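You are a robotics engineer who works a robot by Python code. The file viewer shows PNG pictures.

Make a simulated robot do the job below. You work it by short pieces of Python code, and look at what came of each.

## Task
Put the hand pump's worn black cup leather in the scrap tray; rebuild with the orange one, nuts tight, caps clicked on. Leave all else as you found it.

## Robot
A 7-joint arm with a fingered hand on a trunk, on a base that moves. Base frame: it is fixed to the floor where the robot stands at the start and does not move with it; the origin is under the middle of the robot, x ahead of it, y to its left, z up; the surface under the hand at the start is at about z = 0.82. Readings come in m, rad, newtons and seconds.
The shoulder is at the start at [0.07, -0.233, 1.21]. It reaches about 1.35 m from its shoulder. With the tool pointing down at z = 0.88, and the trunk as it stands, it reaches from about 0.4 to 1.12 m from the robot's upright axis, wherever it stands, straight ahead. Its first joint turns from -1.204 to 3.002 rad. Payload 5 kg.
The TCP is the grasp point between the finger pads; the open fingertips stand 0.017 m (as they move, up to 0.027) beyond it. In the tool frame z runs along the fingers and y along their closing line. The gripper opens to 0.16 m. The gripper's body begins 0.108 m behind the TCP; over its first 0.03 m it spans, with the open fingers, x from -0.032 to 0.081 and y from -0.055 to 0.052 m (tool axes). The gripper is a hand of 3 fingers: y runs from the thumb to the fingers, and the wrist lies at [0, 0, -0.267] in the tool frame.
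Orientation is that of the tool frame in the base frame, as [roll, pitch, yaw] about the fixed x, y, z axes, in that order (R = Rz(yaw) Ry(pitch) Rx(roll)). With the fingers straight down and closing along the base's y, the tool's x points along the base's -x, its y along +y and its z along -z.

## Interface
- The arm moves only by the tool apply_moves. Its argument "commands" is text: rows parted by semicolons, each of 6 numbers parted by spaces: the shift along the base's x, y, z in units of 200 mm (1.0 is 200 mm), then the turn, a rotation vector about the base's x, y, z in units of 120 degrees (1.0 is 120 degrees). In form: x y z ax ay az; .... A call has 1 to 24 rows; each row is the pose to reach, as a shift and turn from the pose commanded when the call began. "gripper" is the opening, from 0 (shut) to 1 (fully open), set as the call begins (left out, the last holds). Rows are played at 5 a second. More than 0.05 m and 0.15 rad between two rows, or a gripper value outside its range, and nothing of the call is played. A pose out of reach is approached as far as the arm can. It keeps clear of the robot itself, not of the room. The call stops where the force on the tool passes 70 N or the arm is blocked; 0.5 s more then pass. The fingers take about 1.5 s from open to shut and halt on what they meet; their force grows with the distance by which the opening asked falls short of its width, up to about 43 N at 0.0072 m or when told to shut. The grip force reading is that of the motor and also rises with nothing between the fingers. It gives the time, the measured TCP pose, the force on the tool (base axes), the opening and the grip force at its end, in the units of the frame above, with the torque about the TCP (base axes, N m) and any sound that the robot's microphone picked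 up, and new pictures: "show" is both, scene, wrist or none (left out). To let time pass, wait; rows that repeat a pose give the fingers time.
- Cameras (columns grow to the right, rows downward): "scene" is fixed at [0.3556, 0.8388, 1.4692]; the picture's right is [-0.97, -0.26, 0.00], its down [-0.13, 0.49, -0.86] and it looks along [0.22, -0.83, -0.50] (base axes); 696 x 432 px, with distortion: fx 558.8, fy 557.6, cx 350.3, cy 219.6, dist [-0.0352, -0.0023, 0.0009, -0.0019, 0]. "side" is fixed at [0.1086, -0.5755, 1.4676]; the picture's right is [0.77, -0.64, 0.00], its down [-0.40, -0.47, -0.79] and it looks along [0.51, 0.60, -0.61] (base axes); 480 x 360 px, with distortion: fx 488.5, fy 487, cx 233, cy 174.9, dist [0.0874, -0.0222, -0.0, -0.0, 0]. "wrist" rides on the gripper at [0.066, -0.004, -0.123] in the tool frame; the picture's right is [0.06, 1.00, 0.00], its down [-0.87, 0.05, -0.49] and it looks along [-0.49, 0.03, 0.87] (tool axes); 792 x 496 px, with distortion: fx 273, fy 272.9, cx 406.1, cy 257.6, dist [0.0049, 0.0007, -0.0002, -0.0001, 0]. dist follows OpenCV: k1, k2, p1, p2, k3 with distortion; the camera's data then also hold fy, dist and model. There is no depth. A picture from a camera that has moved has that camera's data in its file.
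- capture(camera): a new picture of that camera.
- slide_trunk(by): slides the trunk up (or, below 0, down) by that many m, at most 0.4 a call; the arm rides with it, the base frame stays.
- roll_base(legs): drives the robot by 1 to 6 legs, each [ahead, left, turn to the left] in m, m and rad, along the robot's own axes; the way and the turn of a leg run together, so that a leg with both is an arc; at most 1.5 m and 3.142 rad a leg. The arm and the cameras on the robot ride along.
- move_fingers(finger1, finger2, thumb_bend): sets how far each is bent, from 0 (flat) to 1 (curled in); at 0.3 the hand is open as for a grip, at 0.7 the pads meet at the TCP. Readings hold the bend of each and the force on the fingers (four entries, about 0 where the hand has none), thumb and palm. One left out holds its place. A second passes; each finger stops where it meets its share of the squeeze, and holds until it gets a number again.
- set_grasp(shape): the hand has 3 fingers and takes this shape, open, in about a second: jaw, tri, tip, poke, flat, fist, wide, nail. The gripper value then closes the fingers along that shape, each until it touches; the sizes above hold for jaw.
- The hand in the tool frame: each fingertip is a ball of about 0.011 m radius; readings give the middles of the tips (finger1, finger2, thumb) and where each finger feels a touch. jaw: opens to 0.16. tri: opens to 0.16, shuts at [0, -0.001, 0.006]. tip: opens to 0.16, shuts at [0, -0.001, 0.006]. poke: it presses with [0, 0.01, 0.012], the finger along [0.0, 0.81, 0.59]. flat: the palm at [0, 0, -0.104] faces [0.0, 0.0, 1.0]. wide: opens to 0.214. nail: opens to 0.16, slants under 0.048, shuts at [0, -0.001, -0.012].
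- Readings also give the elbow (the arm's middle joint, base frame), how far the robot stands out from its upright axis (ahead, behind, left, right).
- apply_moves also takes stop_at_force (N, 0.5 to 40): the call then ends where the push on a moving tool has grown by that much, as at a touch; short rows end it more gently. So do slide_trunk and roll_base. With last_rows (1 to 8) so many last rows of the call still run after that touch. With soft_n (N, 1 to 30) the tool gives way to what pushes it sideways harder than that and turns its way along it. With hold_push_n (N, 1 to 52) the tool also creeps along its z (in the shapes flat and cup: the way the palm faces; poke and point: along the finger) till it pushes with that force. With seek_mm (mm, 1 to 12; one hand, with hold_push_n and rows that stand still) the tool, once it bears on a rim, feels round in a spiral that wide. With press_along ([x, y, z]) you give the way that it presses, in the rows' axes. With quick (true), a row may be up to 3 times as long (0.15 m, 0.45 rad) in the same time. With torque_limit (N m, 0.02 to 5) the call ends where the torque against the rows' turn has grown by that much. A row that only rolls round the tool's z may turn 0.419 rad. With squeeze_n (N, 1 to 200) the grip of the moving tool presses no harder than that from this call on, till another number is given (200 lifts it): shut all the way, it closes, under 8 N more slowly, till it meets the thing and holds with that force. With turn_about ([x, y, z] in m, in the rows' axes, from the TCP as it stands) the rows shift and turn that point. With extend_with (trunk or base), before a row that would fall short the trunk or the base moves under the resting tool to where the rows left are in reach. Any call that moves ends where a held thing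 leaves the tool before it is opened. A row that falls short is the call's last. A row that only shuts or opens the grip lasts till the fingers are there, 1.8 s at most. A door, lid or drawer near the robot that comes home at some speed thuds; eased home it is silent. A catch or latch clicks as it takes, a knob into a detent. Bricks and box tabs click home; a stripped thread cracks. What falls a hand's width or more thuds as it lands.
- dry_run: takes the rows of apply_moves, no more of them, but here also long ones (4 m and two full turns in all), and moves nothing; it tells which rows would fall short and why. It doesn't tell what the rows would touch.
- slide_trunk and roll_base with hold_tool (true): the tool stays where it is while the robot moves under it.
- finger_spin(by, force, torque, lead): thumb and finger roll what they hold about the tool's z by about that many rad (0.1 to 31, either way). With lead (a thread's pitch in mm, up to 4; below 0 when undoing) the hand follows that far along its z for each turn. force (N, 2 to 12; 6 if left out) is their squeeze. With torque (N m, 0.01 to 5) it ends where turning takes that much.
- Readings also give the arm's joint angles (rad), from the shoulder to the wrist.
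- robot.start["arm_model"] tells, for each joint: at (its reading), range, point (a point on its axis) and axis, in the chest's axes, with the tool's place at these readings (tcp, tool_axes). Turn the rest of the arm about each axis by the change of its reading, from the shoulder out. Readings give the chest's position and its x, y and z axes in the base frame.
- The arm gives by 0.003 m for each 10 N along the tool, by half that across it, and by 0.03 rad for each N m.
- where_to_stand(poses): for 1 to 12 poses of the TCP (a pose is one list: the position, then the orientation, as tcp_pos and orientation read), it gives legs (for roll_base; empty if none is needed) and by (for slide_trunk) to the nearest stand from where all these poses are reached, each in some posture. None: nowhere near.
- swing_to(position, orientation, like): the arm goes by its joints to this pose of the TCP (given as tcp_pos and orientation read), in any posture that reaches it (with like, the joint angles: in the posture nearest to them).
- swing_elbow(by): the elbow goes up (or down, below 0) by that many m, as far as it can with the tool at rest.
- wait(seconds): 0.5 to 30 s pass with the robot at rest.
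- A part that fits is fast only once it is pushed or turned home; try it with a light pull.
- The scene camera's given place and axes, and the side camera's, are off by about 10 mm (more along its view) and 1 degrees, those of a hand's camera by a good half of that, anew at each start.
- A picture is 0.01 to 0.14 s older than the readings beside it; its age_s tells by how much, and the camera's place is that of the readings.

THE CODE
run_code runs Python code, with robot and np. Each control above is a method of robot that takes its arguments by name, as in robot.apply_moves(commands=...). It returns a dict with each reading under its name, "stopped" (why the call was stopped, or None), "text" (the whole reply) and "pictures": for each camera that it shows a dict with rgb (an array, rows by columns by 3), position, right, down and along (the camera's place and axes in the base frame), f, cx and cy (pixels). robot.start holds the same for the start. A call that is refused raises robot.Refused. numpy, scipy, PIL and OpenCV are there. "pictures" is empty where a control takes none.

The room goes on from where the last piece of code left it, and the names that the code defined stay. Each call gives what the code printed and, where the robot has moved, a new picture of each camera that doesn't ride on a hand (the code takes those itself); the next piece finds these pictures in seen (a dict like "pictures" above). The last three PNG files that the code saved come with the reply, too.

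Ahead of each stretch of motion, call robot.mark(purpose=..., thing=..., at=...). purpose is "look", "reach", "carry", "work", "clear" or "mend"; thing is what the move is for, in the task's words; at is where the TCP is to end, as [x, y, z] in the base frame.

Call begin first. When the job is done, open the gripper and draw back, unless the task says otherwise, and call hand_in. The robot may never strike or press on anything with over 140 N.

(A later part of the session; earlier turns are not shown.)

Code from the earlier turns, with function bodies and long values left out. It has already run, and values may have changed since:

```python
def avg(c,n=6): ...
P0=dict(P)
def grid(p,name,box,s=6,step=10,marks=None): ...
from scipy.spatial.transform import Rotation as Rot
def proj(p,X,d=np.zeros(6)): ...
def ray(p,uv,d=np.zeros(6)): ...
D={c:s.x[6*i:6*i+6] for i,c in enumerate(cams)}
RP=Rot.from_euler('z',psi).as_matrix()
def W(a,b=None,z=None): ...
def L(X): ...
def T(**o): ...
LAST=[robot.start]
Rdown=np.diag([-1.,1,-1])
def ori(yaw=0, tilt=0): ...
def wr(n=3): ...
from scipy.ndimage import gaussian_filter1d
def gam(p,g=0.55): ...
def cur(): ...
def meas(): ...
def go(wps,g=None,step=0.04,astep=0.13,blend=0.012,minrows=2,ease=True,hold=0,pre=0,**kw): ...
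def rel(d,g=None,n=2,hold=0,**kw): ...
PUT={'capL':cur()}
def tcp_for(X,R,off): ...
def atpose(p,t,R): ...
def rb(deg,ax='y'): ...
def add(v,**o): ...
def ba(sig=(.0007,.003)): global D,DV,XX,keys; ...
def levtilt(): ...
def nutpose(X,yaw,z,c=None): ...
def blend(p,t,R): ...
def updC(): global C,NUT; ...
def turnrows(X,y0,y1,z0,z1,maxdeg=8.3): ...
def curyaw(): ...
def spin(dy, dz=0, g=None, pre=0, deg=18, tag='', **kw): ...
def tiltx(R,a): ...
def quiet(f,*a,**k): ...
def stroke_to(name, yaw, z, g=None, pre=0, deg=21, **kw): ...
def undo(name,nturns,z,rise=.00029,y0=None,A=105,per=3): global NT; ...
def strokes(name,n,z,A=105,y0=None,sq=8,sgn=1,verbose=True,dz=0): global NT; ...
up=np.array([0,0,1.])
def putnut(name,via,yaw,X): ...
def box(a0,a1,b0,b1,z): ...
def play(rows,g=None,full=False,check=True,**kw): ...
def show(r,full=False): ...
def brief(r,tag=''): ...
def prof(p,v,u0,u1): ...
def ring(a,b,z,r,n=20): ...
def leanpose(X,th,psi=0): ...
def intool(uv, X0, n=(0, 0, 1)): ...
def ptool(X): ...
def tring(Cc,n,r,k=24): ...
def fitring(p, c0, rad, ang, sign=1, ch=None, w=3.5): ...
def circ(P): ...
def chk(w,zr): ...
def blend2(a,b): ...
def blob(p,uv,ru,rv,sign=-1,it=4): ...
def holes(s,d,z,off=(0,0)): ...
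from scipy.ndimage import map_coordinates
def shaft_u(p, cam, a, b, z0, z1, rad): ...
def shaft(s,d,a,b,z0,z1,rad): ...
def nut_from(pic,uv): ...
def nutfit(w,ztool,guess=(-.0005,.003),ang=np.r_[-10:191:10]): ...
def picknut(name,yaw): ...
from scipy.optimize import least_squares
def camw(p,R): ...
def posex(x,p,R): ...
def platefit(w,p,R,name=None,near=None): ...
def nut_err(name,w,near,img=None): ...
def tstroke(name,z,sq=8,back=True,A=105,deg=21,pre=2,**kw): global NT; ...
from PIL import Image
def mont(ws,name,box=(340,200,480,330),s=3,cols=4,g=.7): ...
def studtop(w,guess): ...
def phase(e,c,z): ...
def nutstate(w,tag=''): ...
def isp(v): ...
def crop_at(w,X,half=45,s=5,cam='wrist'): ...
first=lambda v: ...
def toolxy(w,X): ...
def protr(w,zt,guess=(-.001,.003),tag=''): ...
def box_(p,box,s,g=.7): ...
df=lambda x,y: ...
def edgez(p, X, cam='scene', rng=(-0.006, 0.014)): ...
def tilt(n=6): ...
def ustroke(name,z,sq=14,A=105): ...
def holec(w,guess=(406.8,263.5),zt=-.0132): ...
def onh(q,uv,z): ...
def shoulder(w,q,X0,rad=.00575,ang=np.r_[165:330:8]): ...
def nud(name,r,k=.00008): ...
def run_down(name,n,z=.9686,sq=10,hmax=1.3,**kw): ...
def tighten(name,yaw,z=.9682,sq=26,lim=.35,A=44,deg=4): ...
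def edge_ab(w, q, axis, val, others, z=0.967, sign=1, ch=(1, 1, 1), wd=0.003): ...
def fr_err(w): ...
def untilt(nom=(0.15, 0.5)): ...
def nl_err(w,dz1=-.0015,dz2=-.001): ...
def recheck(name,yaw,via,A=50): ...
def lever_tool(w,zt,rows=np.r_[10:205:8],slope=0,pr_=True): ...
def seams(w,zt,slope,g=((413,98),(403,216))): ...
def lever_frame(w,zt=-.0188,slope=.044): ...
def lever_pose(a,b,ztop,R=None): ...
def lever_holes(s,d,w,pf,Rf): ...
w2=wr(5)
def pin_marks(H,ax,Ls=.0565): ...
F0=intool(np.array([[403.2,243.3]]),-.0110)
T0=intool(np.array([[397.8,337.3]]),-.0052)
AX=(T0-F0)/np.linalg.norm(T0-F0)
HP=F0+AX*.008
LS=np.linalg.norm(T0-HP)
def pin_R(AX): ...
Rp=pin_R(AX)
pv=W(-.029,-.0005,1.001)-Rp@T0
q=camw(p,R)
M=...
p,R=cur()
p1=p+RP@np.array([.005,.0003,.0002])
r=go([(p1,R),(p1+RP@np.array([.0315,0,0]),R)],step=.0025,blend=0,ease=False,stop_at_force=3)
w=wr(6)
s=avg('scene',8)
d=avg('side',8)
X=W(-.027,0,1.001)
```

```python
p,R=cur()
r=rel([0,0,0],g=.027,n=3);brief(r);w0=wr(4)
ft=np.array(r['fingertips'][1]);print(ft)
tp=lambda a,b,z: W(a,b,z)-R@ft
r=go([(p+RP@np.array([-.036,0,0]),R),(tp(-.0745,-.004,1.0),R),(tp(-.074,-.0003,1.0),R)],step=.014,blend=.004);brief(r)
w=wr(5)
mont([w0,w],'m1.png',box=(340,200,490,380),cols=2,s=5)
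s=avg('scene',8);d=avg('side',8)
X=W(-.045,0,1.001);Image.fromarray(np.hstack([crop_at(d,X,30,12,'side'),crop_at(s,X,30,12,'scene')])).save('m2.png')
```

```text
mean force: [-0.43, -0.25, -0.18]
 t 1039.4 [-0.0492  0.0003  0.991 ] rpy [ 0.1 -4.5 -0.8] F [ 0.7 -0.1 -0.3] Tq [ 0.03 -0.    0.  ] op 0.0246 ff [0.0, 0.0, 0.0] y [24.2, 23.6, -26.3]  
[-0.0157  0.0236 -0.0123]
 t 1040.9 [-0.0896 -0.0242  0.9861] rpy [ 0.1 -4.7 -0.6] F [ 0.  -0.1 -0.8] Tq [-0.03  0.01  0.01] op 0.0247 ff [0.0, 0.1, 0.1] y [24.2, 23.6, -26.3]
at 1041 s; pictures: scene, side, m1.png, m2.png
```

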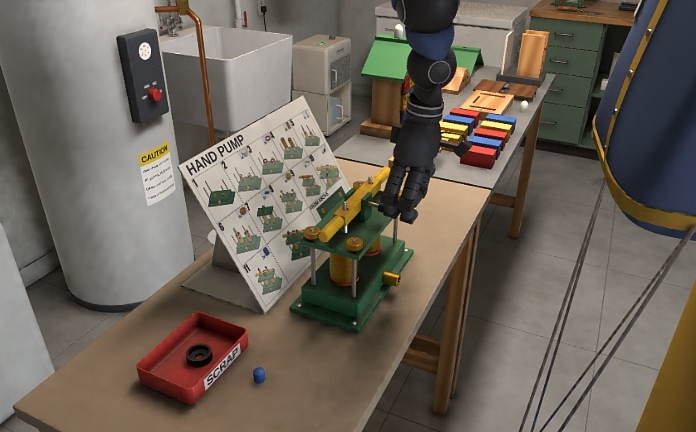

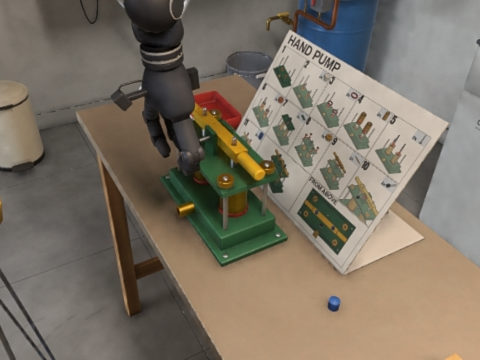

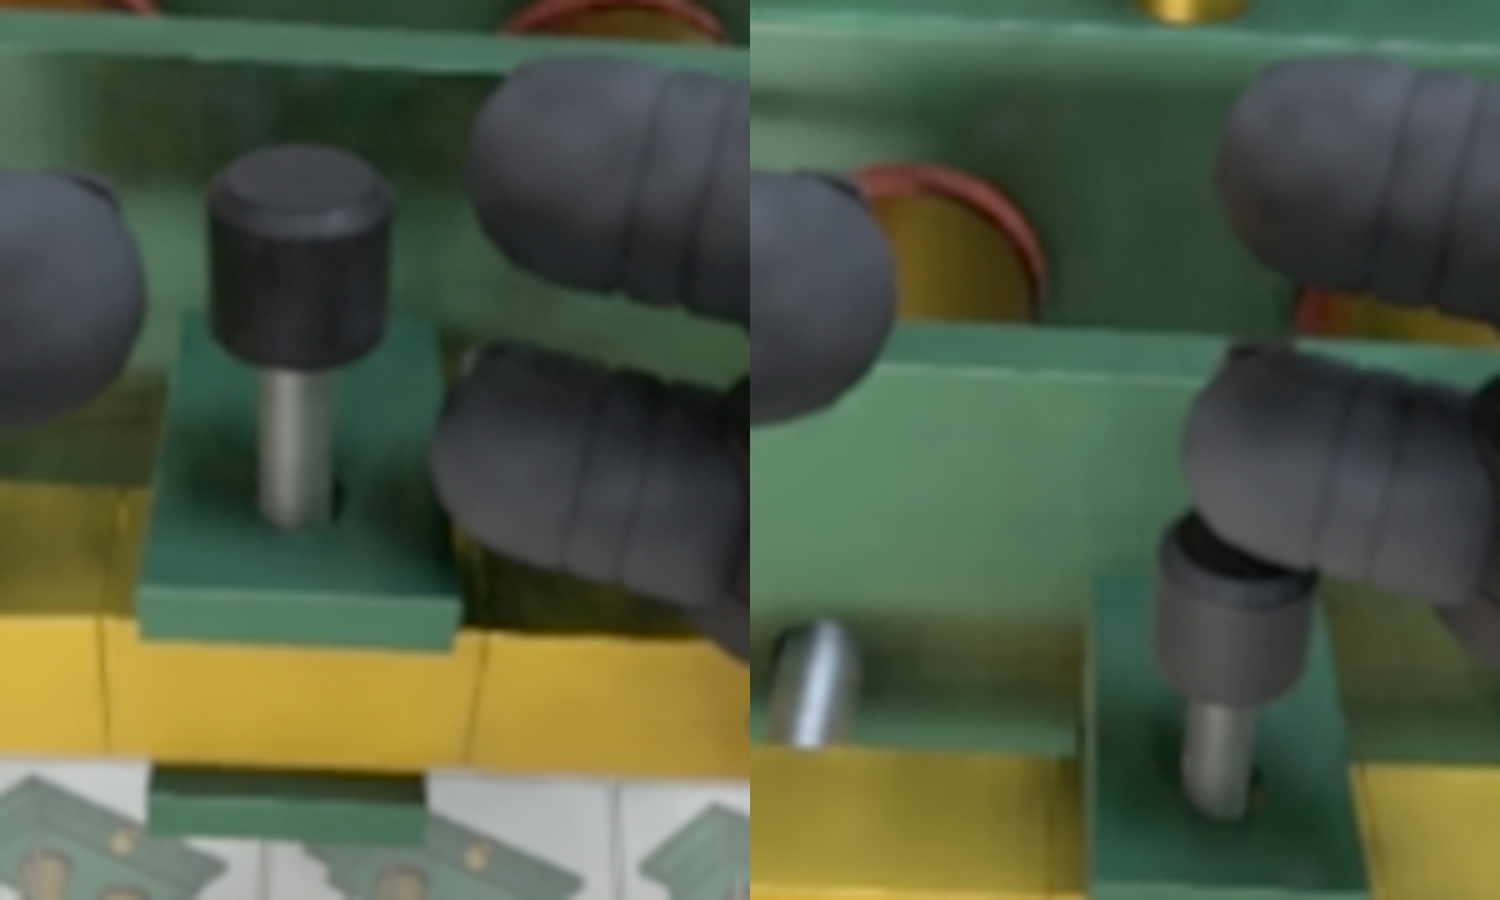

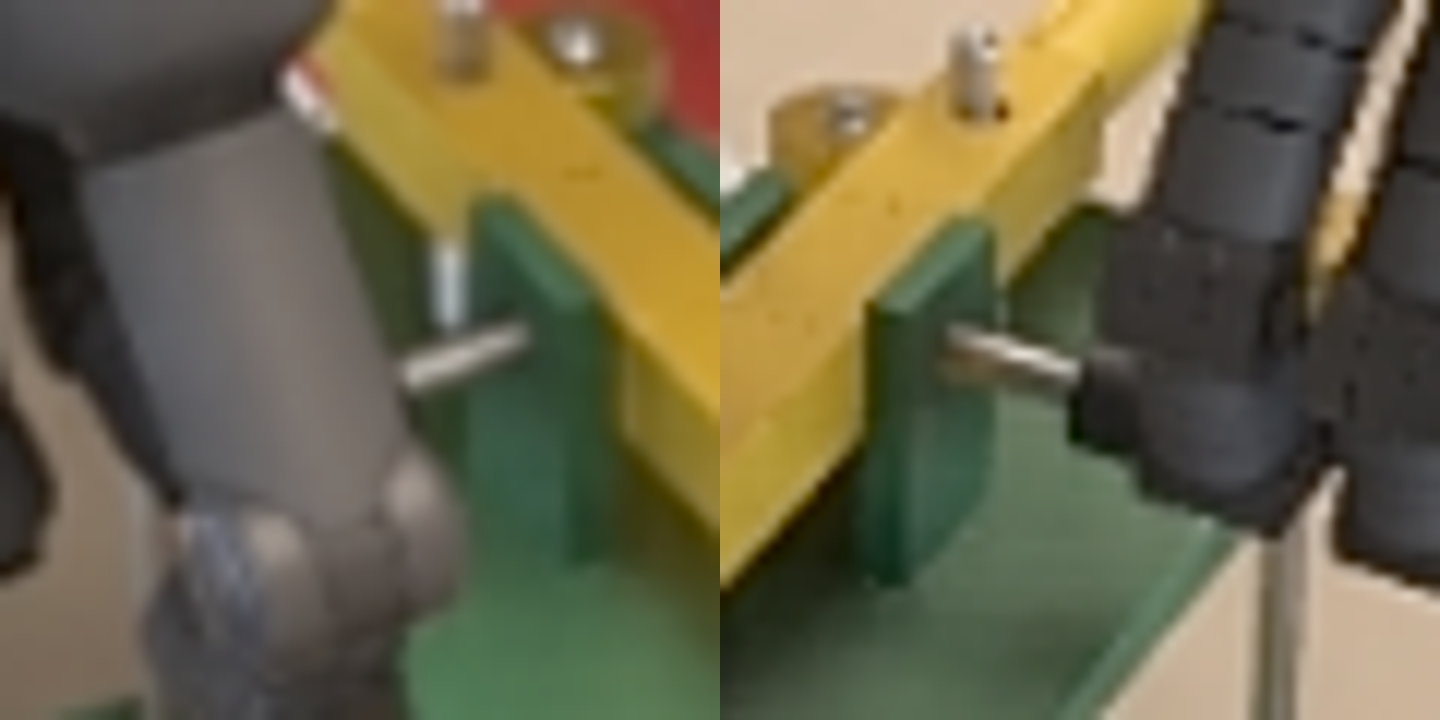

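```python
robot.mark(purpose='work',thing='pin',at=[float(x) for x in tp(-.047,0,1.001)])
r=go([(tp(-.071,-.0005,.9975),R),(tp(-.0685,-.0005,.9977),R),(tp(-.063,-.0003,1.0007),R),(tp(-.043,0,1.0012),R)],step=.0025,blend=0,ease=False,stop_at_force=6);brief(r)
print('ball at',L(meas()[0]+meas()[1]@ft),r.get('touch'))
w=wr(5);grid(gam(w,.6),'w.png',(360,230,510,400),6,step=10)
s=avg('scene',8);d=avg('side',8)
X=W(-.03,0,1.001);Image.fromarray(np.hstack([crop_at(d,X,30,12,'side'),crop_at(s,X,30,12,'scene')])).save('m2.png')
```

```text
touch: [-, [-0.0235, 0.0266, -0.0121], -]
    stopped in row 14: the force on the tool changed by as much as was asked; the commanded pose now lies on the row's line, as far along as the tool got
    cmd [-0.0604 -0.0238  0.9875]
 t 1044.5 [-0.0601 -0.0234  0.9874] rpy [ 0.2 -4.6 -0.5] F [-3.4 -0.5  0.5] Tq [-0.05 -0.02  0.07] op 0.0252 ff [0.0, 3.1, 0.1] y [24.2, 23.6, -26.3] stopped in row 14: the force on the tool changed by as much as was asked; the commanded pose now lies on the row's line, as far along as the tool got 
ball at [-0.0453  0.      1.001 ] [None, [-0.0235, 0.0266, -0.0121], None]
at 1044 s; pictures: scene, side, w.png, m2.png
```

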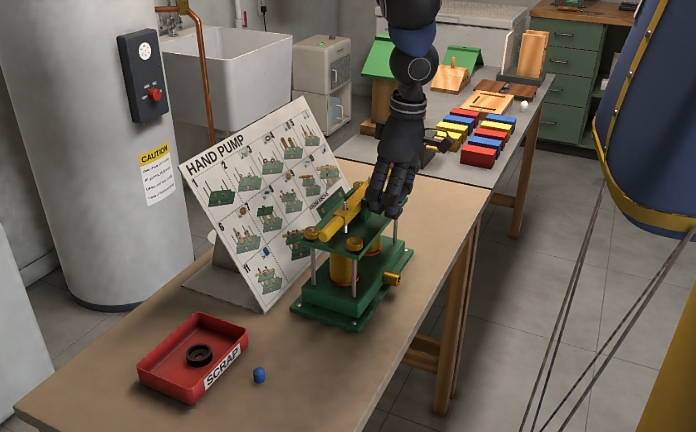

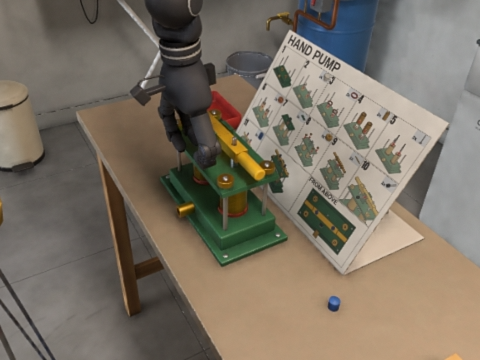

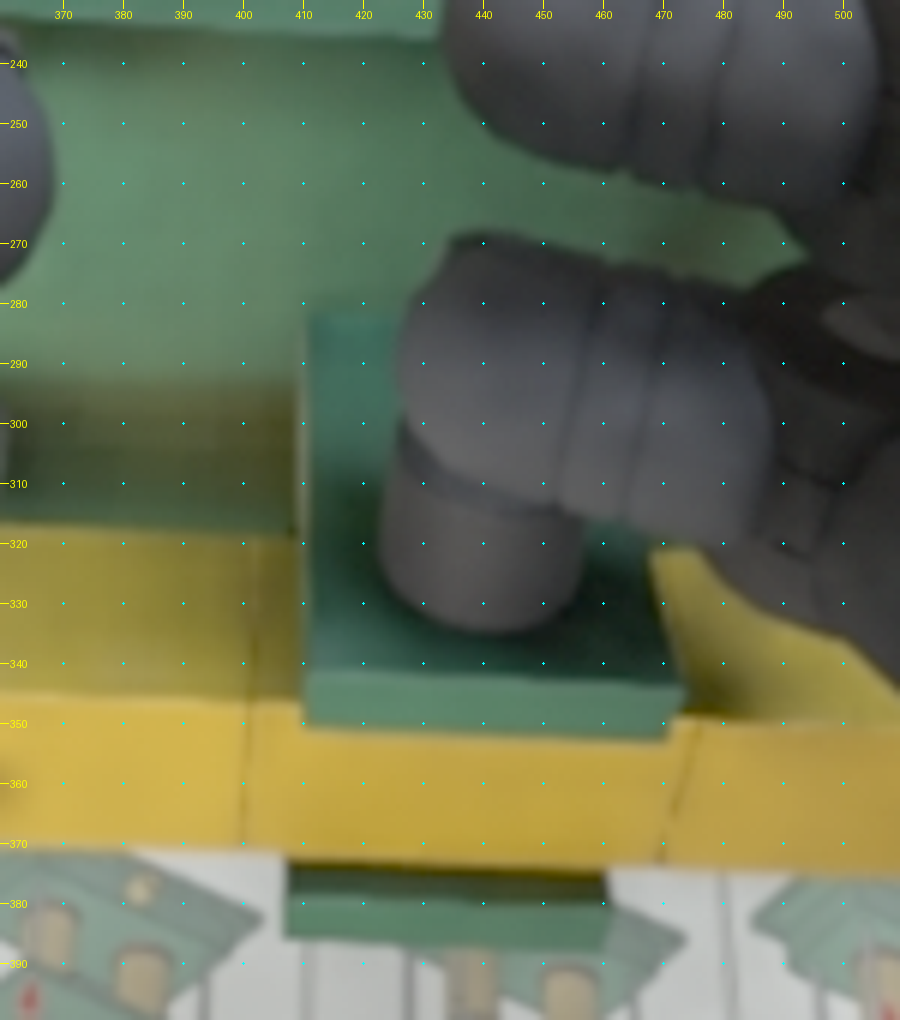

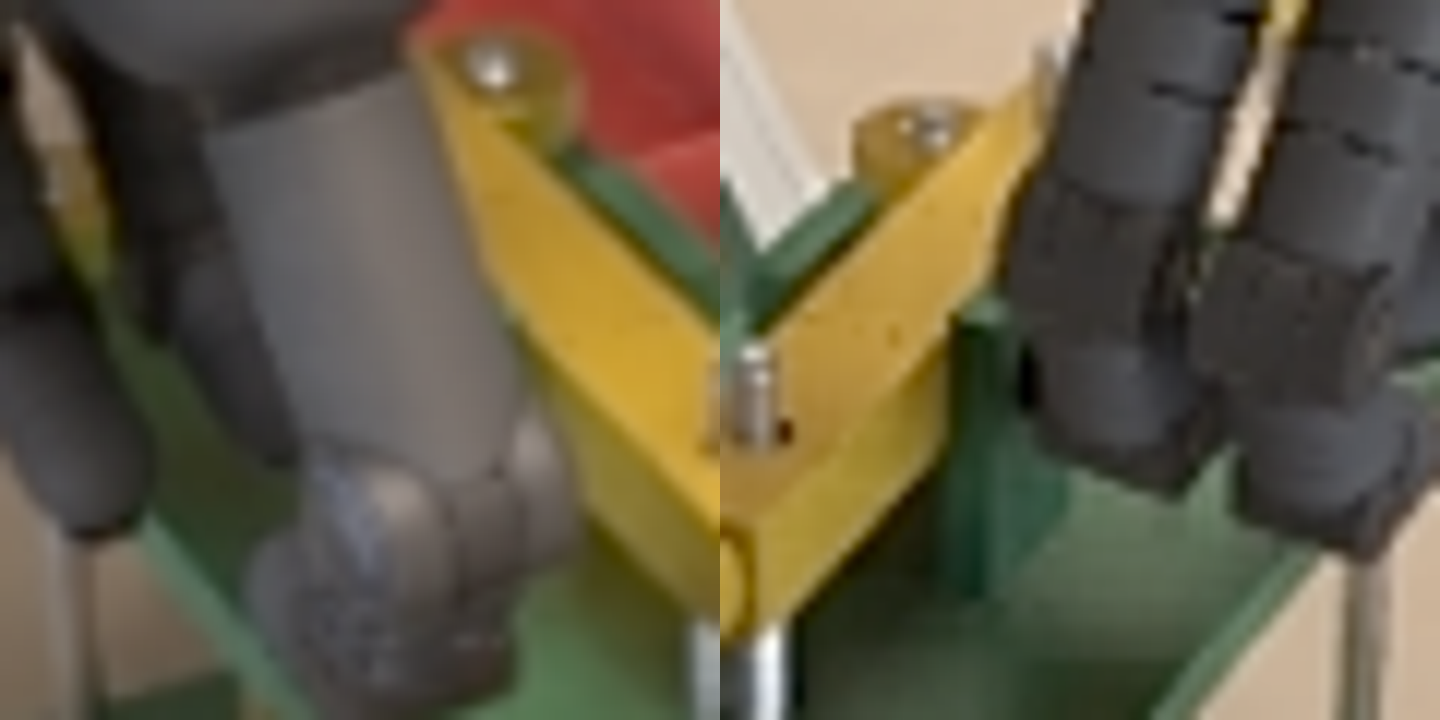

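```python
p,R=cur()
r=go([(p+RP@np.array([.006,0,0]),R)],step=.0012,ease=False,stop_at_force=13);brief(r);print([l for l in r['text'].split('\n') if 'heard' in l or 'sound' in l])
print('ball at',L(meas()[0]+meas()[1]@ft))
robot.mark(purpose='clear',thing='pin',at=[float(x) for x in W(-.085,0,1.03)])
r=go([(p+RP@np.array([-.015,0,.002]),R),(W(-.085,0.0,1.05),ori(0))],step=.02,blend=.008);brief(r)
s=avg('scene',12);d=avg('side',12);w=wr(6);wPin=(w,cur())
X=W(-.01,0,1.001)
Image.fromarray(np.vstack([np.hstack([crop_at(d,X,30,10,'side'),crop_at(P0['side'],X,30,10,'side'),df(crop_at(d,X,30,10,'side'),crop_at(P0['side'],X,30,10,'side'))]),np.hstack([crop_at(s,X,30,10,'scene'),crop_at(P0['scene'],X,30,10,'scene'),df(crop_at(s,X,30,10,'scene'),crop_at(P0['scene'],X,30,10,'scene'))])])).save('m2.png')
grid(gam(w,.6),'w.png',(280,200,530,380),5,step=20)
```

```text
touch: [-, [-0.0231, 0.0264, -0.0122], -]
 t 1045.8 [-0.0589 -0.023   0.9874] rpy [ 0.3 -4.8 -0.1] F [-14.8   0.    0.5] Tq [ 0.03 -0.21  0.38] op 0.0272 ff [0.1, 14.5, 0.1] y [24.2, 23.6, -26.3]  
[]
ball at [-0.0442  0.0005  1.0011]
 t 1047.4 [-0.0857  0.0002  1.0501] rpy [-0.   0.3 -0.5] F [0.5 0.1 0.2] Tq [-0.02 -0.01  0.01] op 0.0271 ff [0.0, 0.0, 0.0] y [24.2, 25.5, -26.3]
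at 1047 s; pictures: scene, side, m2.png, w.png
```

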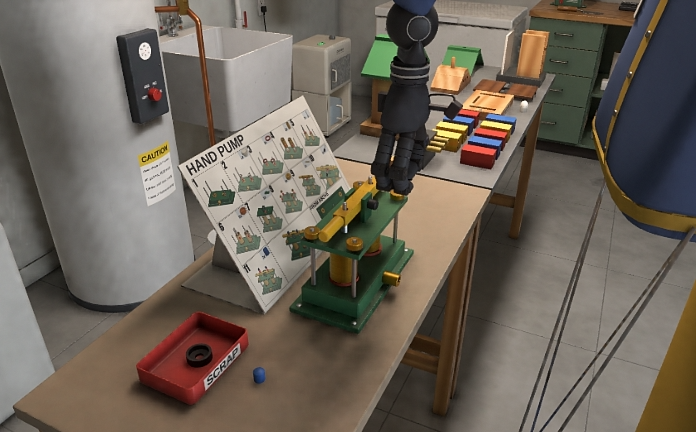

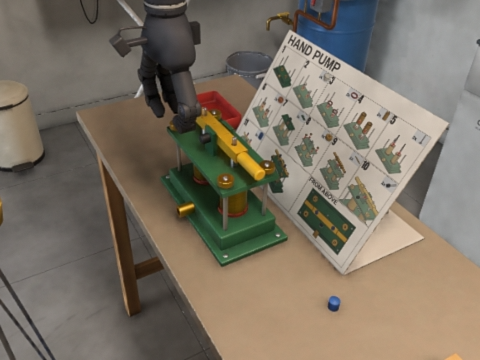

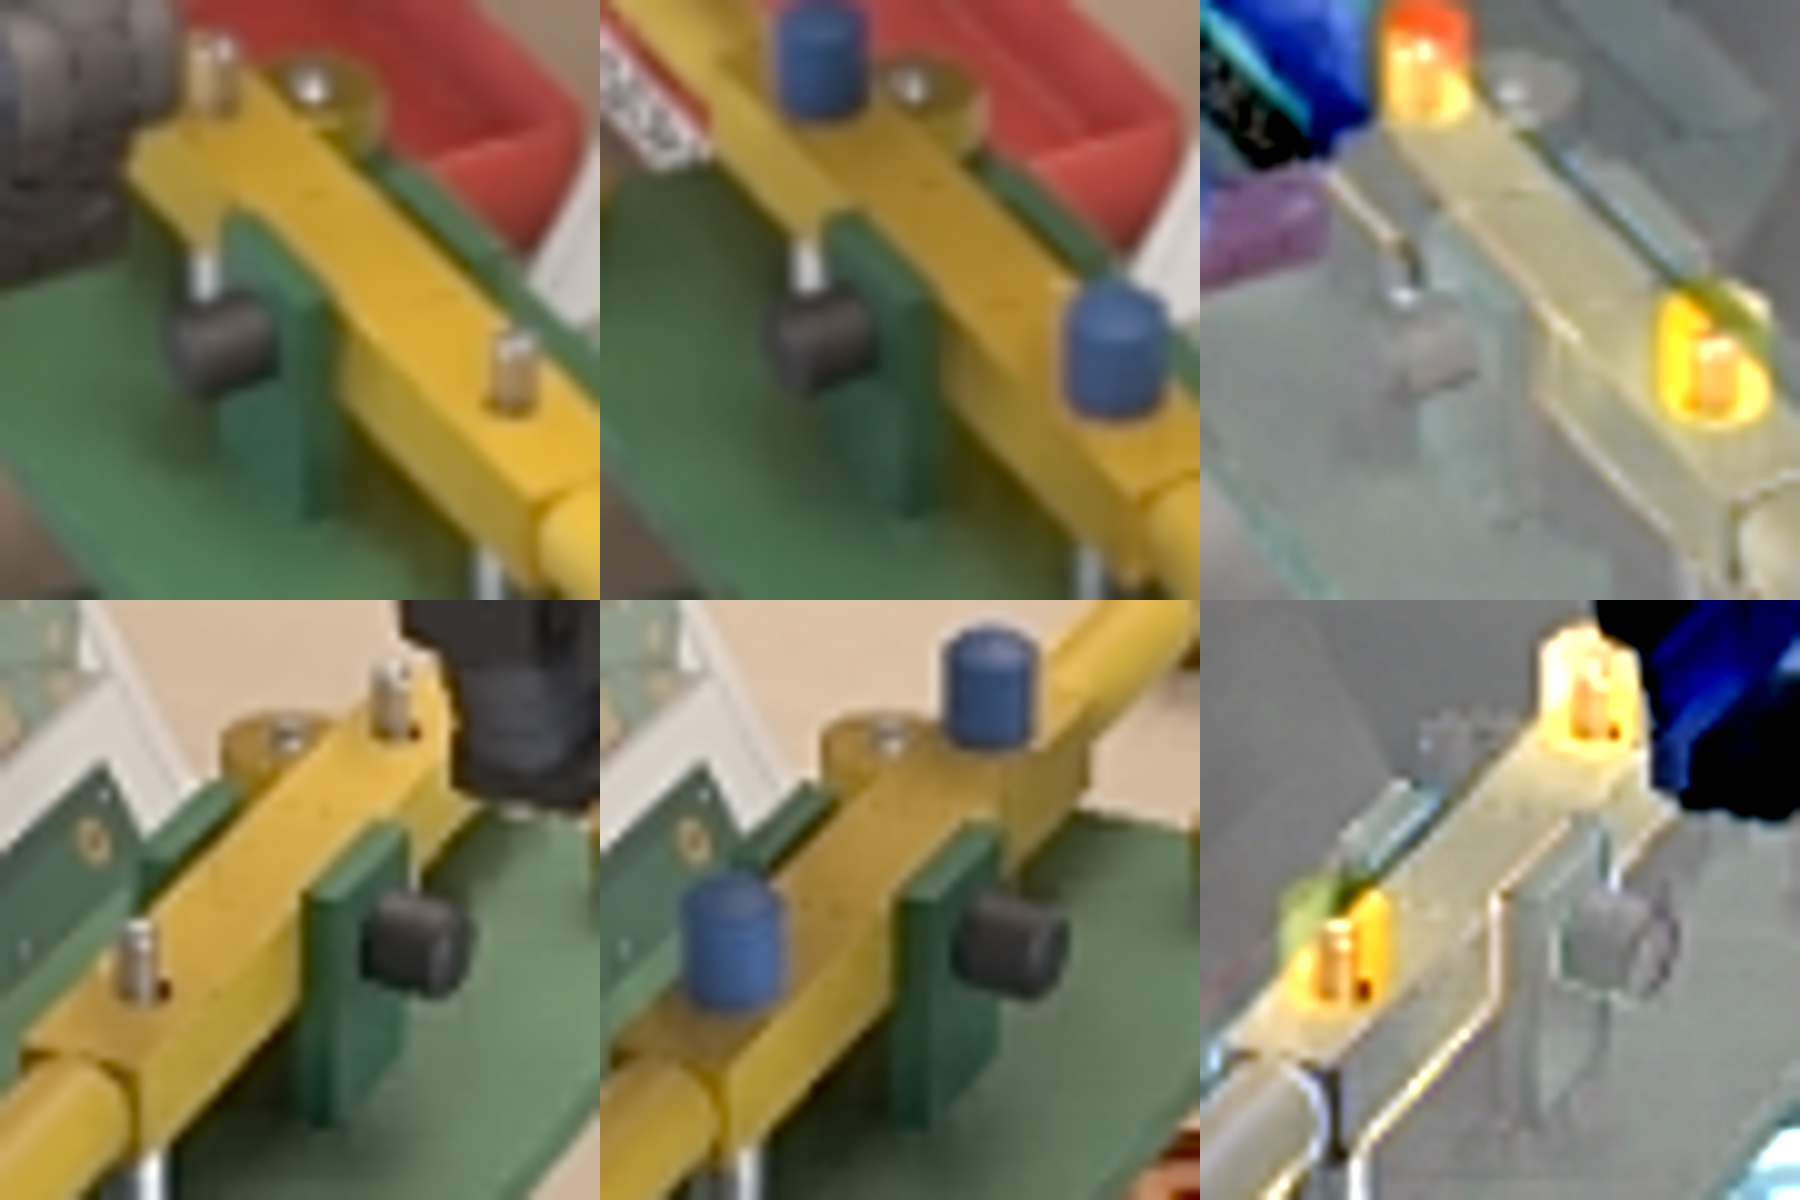

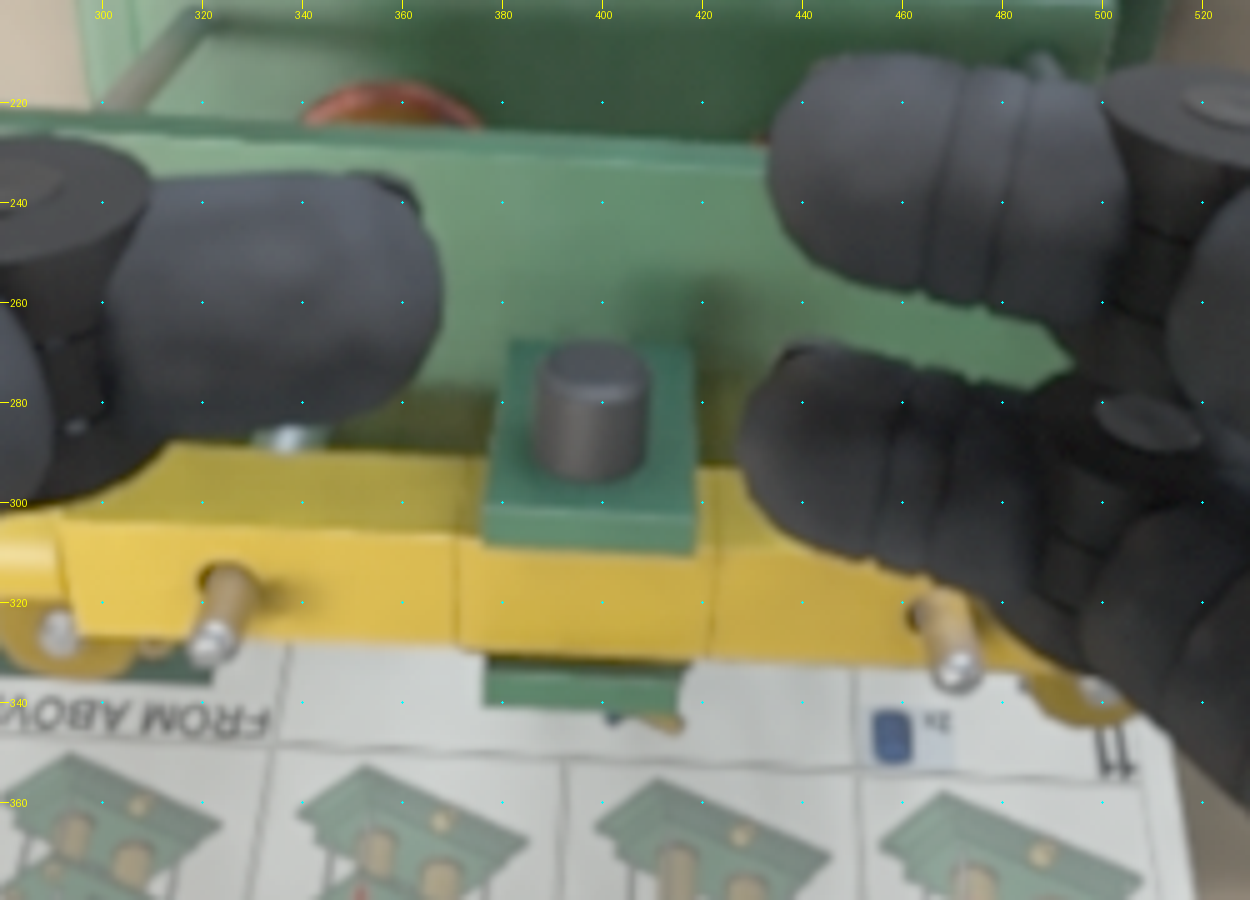

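```python
print(L(PUT['capL'][0]),L(PUT['capR'][0]))
def bluepos(p,cam,X0,rad=14):
    u=proj(p,np.array([X0]),D[cam])[0];x0,y0=int(u[0])-rad,int(u[1])-rad;sub=p['rgb'].astype(float)[y0:y0+2*rad+1,x0:x0+2*rad+1]
    m=np.clip(((sub[:,:,2]-sub[:,:,0])/(sub.mean(2)+5)+.2)/.6,0,1);yy,xx=np.mgrid[:2*rad+1,:2*rad+1];cu=np.array([(m*xx).sum(),(m*yy).sum()])/m.sum()+[x0,y0]
    c,v=ray(p,np.array([cu]),D[cam]);return (c+v*((X0[2]-c[2])/v[:,2])[:,None])[0]
CAP={'L':bluepos(s,'scene',W(.027,.302,.8293)),'R':bluepos(d,'side',W(.051,-.297,.8293))};print({k:L(v) for k,v in CAP.items()})
CC_=np.array([-.0005,.003,0])
pe,Re=nutpose(CAP['L'],0,.8395,c=CC_)
robot.mark(purpose='reach',thing='left blue cap',at=[float(x) for x in pe])
r=robot.set_grasp(shape='tip');LAST[0]=r
r=go([(W(-.06,.17,1.06),Re),(W(.01,.29,.97),Re),(pe+up*.07,Re),(pe+up*.028,Re)],g=.034,blend=.03,step=.03);brief(r)
w=wr(6);grid(gam(w,.7),'w.png',(330,170,490,340),6,step=10)
```

```text
[0.0291 0.2978 0.8392] [ 0.0493 -0.3022  0.8389]
{'L': array([0.0266, 0.3016, 0.8293]), 'R': array([ 0.0508, -0.2971,  0.8293])}
 t 1052.6 [0.0252 0.2985 0.8671] rpy [ 0.   0.3 -0.5] F [ 0.1 -0.4  0.9] Tq [-0.03 -0.01 -0.02] op 0.0348 ff [0.1, 0.1, 0.0] y [26.8, 28.0, -28.3]
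at 1053 s; pictures: scene, side, w.png
```

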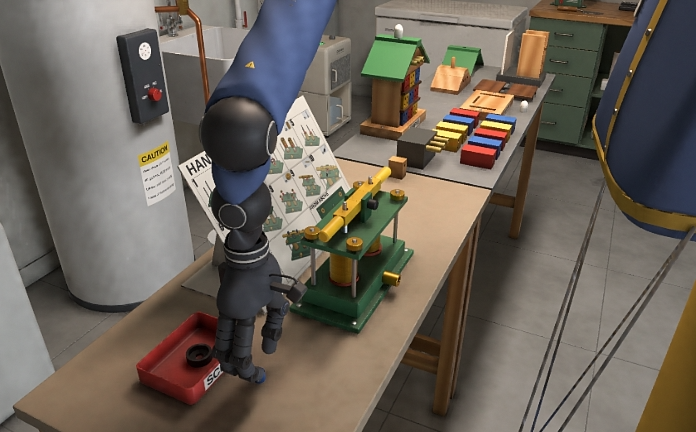

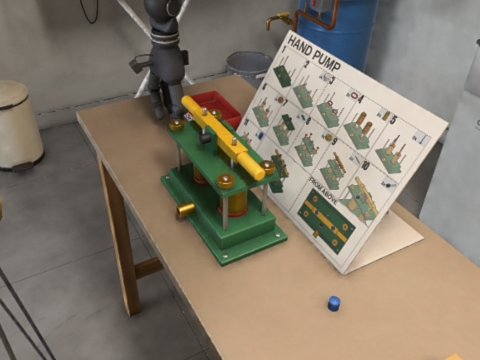

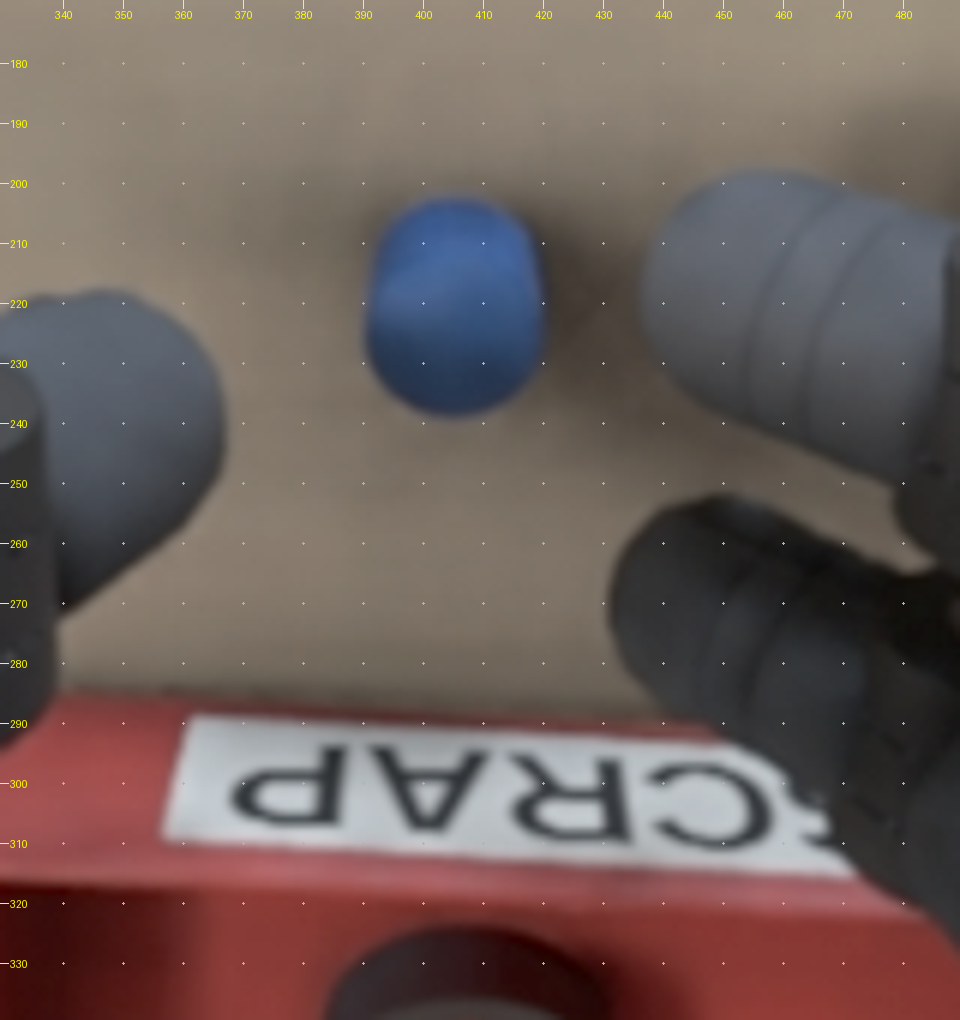

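```python
def cap_model(B,ax,rad=.0083,h=.0162):
    ax=np.array(ax)/np.linalg.norm(ax);return np.vstack([tring(B,ax,rad),tring(B+ax*h,ax,rad),tring(B+ax*(h+.002),ax,rad*.62)])
def cap_edge(w,c,angs,rmax=26):
    im=w['rgb'].astype(float);bl=(im[:,:,2]-im[:,:,0])/(im.mean(2)+8);E=[]
    for t in np.radians(angs):
        rr=np.arange(6,rmax,.1);v=gaussian_filter1d(map_coordinates(bl,[c[1]+rr*np.sin(t),c[0]+rr*np.cos(t)],order=1),5);j=np.argmin(np.gradient(v));E.append(c+rr[j]*np.array([np.cos(t),np.sin(t)]))
    return np.array(E)
from scipy.spatial import ConvexHull
def cap_fit(w,zb,angs=np.r_[0:360:8],g=(0,.002),free=(),rad=.0083,h=.0162):
    def mk(x):
        d=dict(zip(free,x[2:]));return cap_model(np.array([x[0],x[1],zb*1e3+d.get('z',0)])*1e-3,[np.radians(d.get('tx',0)),np.radians(d.get('ty',0)),-1],rad+d.get('r',0)*1e-3,h+d.get('h',0)*1e-3)
    x=np.r_[g[0]*1e3,g[1]*1e3,np.zeros(len(free))]
    for it in range(2):
        M=ptool(mk(x));E=cap_edge(w,(M.max(0)+M.min(0))/2,angs)
        def f(x):
            eq=ConvexHull(ptool(mk(x))).equations;return np.r_[(E@eq[:,:2].T+eq[:,2]).max(1),x[2:]*.03]
        s_=least_squares(f,x,loss='soft_l1',f_scale=.3,diff_step=None,x_scale=1,jac='3-point');x=s_.x
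    print('cap',x.round(2),free,'rms %.2f'%np.sqrt(np.mean(np.minimum(f(x)**2,1))));return x,E,ptool(mk(x))
p,R=cur();x,E,M=cap_fit(w,p[2]-.0005-.8203,free=('r','h'))
X=p+R@np.array([x[0]*1e-3,x[1]*1e-3,0]);pe,Re=nutpose(X,0,.8395,c=CC_);print(L(X))
grid(gam(w,.7),'w.png',(380,195,430,245),16,step=5,marks=np.r_[M])
```

```text
cap [-1.85  1.19  0.88 -2.45] ('r', 'h') rms 0.25
[0.028  0.2997 0.8675]
at 1053 s; pictures: w.png
```

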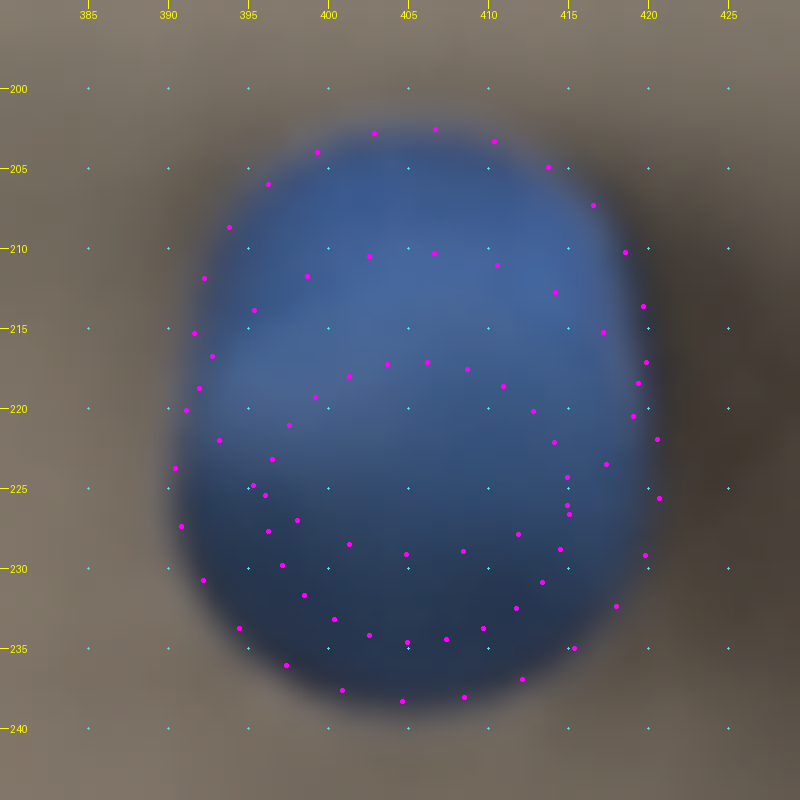

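```python
def pickcap(pe,Re):
    r=go([(pe+up*.016,Re),(pe+up*.005,Re)],step=.012,blend=0);brief(r)
    r=go([(pe-up*.0008,Re)],step=.0025,ease=False,stop_at_force=2.5);brief(r)
    w0=wr(5);cap_fit(w0,cur()[0][2]+.0003-.8203,rad=.0092,h=.0138)
    r=rel([0,0,.0003],g=.002,n=6,squeeze_n=6);brief(r)
    return w0,wr(5),r
w0,w1,r=pickcap(pe,Re)
robot.mark(purpose='carry',thing='left blue cap',at=[float(x) for x in W(0,.052,1.03)])
if r['finger forces'][4]>2: r=rel([0,0,.016],n=3);brief(r)
w2=wr(5);mont([w0,w1,w2],'m1.png',box=(360,190,460,300),cols=3,s=6)
```

```text
t 1053.6 [0.0275 0.2966 0.8459] rpy [ 0.   0.4 -0.5] F [ 0.3 -0.1 -0.5] Tq [-0.01 -0.   -0.01] op 0.0348 ff [0.1, 0.0, 0.0] y [26.8, 28.0, -28.3]  
 t 1054.6 [0.028  0.2978 0.8395] rpy [ 0.   0.4 -0.5] F [ 0.2  0.4 -0.7] Tq [ 0.01 -0.01  0.  ] op 0.0348 ff [0.0, 0.0, 0.0] y [26.8, 28.0, -28.3]  
cap [0.98 3.42] () rms 0.67
    touch: [[0.0083, 0.009, 0.0055], [-0.0083, 0.0078, 0.0064], [0.0009, -0.0051, 0.0051]]
 t 1057.0 [0.0278 0.2969 0.8394] rpy [-0.1  0.3 -0.5] F [ 0.   0.8 -0.4] Tq [ 0.02 -0.02 -0.01] op 0.0061 ff [2.0, 1.5, 3.7] y [14.2, 12.9, -15.5]  
    touch: [[0.008, 0.009, 0.0063], [-0.008, 0.0073, 0.0056], [0.0009, -0.0045, 0.0049]]
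 t 1058.0 [0.0268 0.2977 0.855 ] rpy [ 0.   0.3 -0.5] F [-0.1  0.1 -0.2] Tq [-0.01 -0.    0.01] op 0.0061 ff [2.7, 2.0, 4.9] y [14.2, 12.9, -13.8]
at 1058 s; pictures: scene, side, m1.png
```

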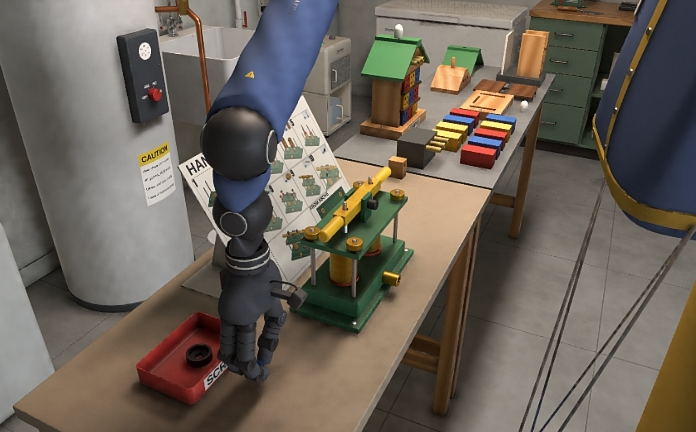

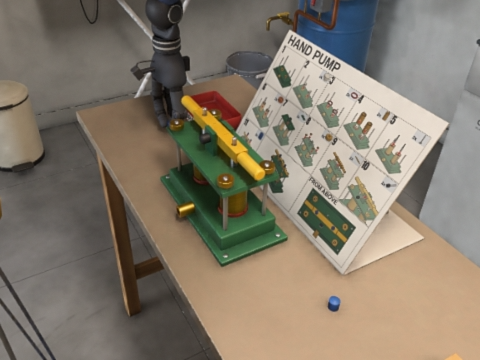

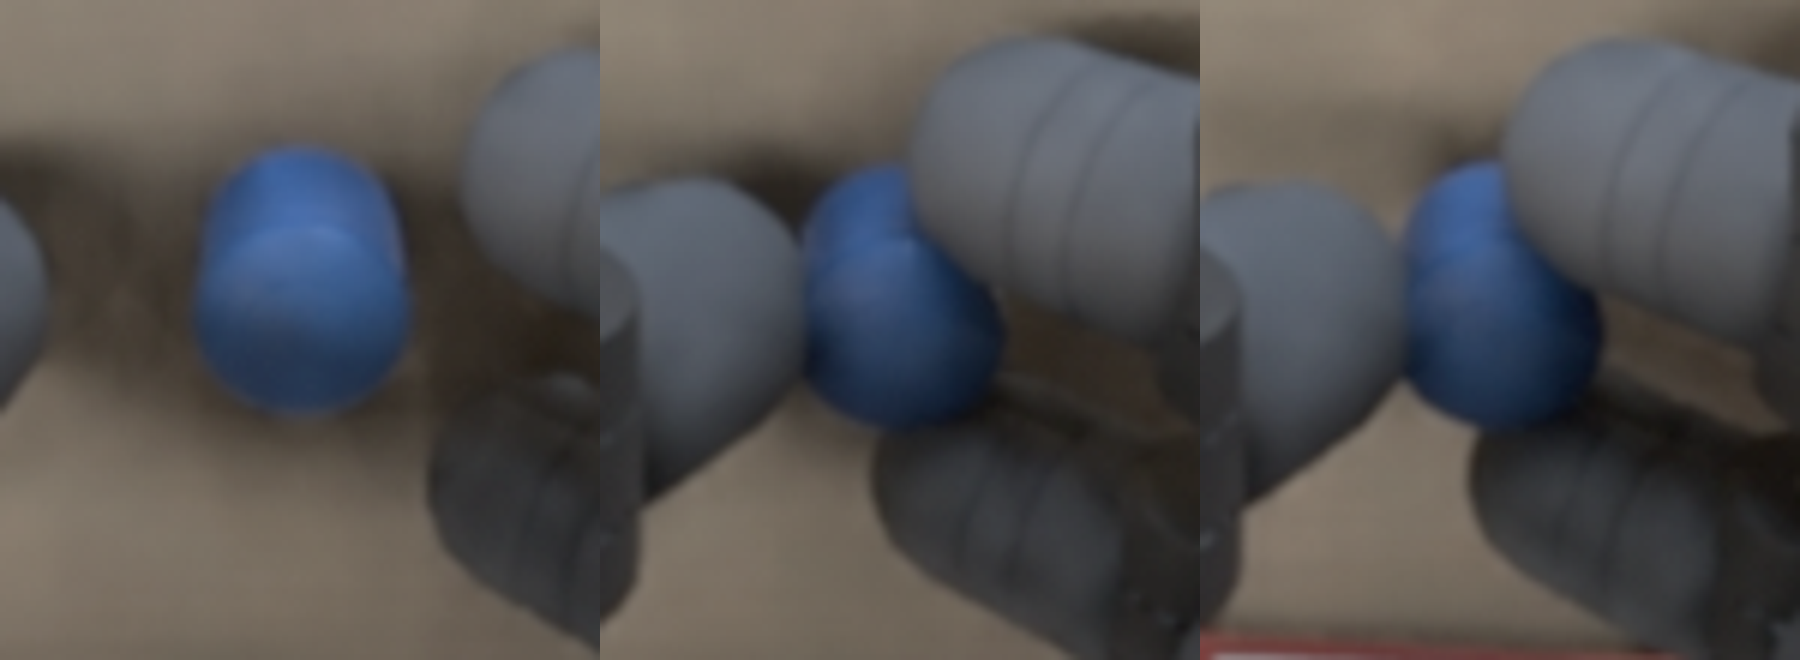

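```python
x0,E,M=cap_fit(w0,.0192,free=('r','h'))
RC,HC=.0083+x0[2]*1e-3,.0162+x0[3]*1e-3
AN=np.r_[0:30:6,84:166:6,222:265:6]
x,E,M=cap_fit(w2,.0192,angs=AN,rad=RC,h=HC)
x_,E,M=cap_fit(w2,.0192,angs=AN,rad=RC,h=HC,free=('tx','ty'))
grid(gam(w2,.7),'m1.png',(380,205,440,270),12,step=5,marks=np.r_[E])
CB=np.array([x[0]*1e-3,x[1]*1e-3,.0192])
ph,Rh=nutpose(W(.0005,.0538,0),0,1.066,c=CB*[1,1,0]);p,R=cur()
r=go([(p+up*.06,R),(W(.02,.24,1.03),R),(W(.005,.15,1.07),R),(ph,Rh)],blend=.03,step=.035);brief(r)
wh=wr(6);p,R=cur();x,E,M=cap_fit(wh,.0192,angs=AN,rad=RC,h=HC);CB=np.array([x[0]*1e-3,x[1]*1e-3,.0192])
M=ptool(np.vstack([tring(np.array([CB[0],CB[1],p[2]-z]),[0,0,1],r_) for z,r_ in((1.0205,.004),(1.010,.005))]))
grid(gam(wh,.7),'w.png',(360,160,460,270),9,step=10,marks=M)
```

```text
cap [ 0.94  3.45  1.07 -1.11] ('r', 'h') rms 0.29
cap [-0.16  3.36] () rms 0.71
cap [  0.96   3.81 -10.41   0.84] ('tx', 'ty') rms 0.62
    touch: [[0.0083, 0.0094, 0.0064], [-0.008, 0.0081, 0.006], [0.0013, -0.0047, 0.0045]]
 t 1061.0 [-0.0002  0.0507  1.0671] rpy [ 0.1  0.6 -0.5] F [0.8 0.5 0. ] Tq [-0.02  0.02  0.  ] op 0.0061 ff [2.7, 2.3, 4.7] y [14.2, 12.9, -13.8]  
cap [-0.41  3.68] () rms 0.72
at 1061 s; pictures: scene, side, m1.png, w.png
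```

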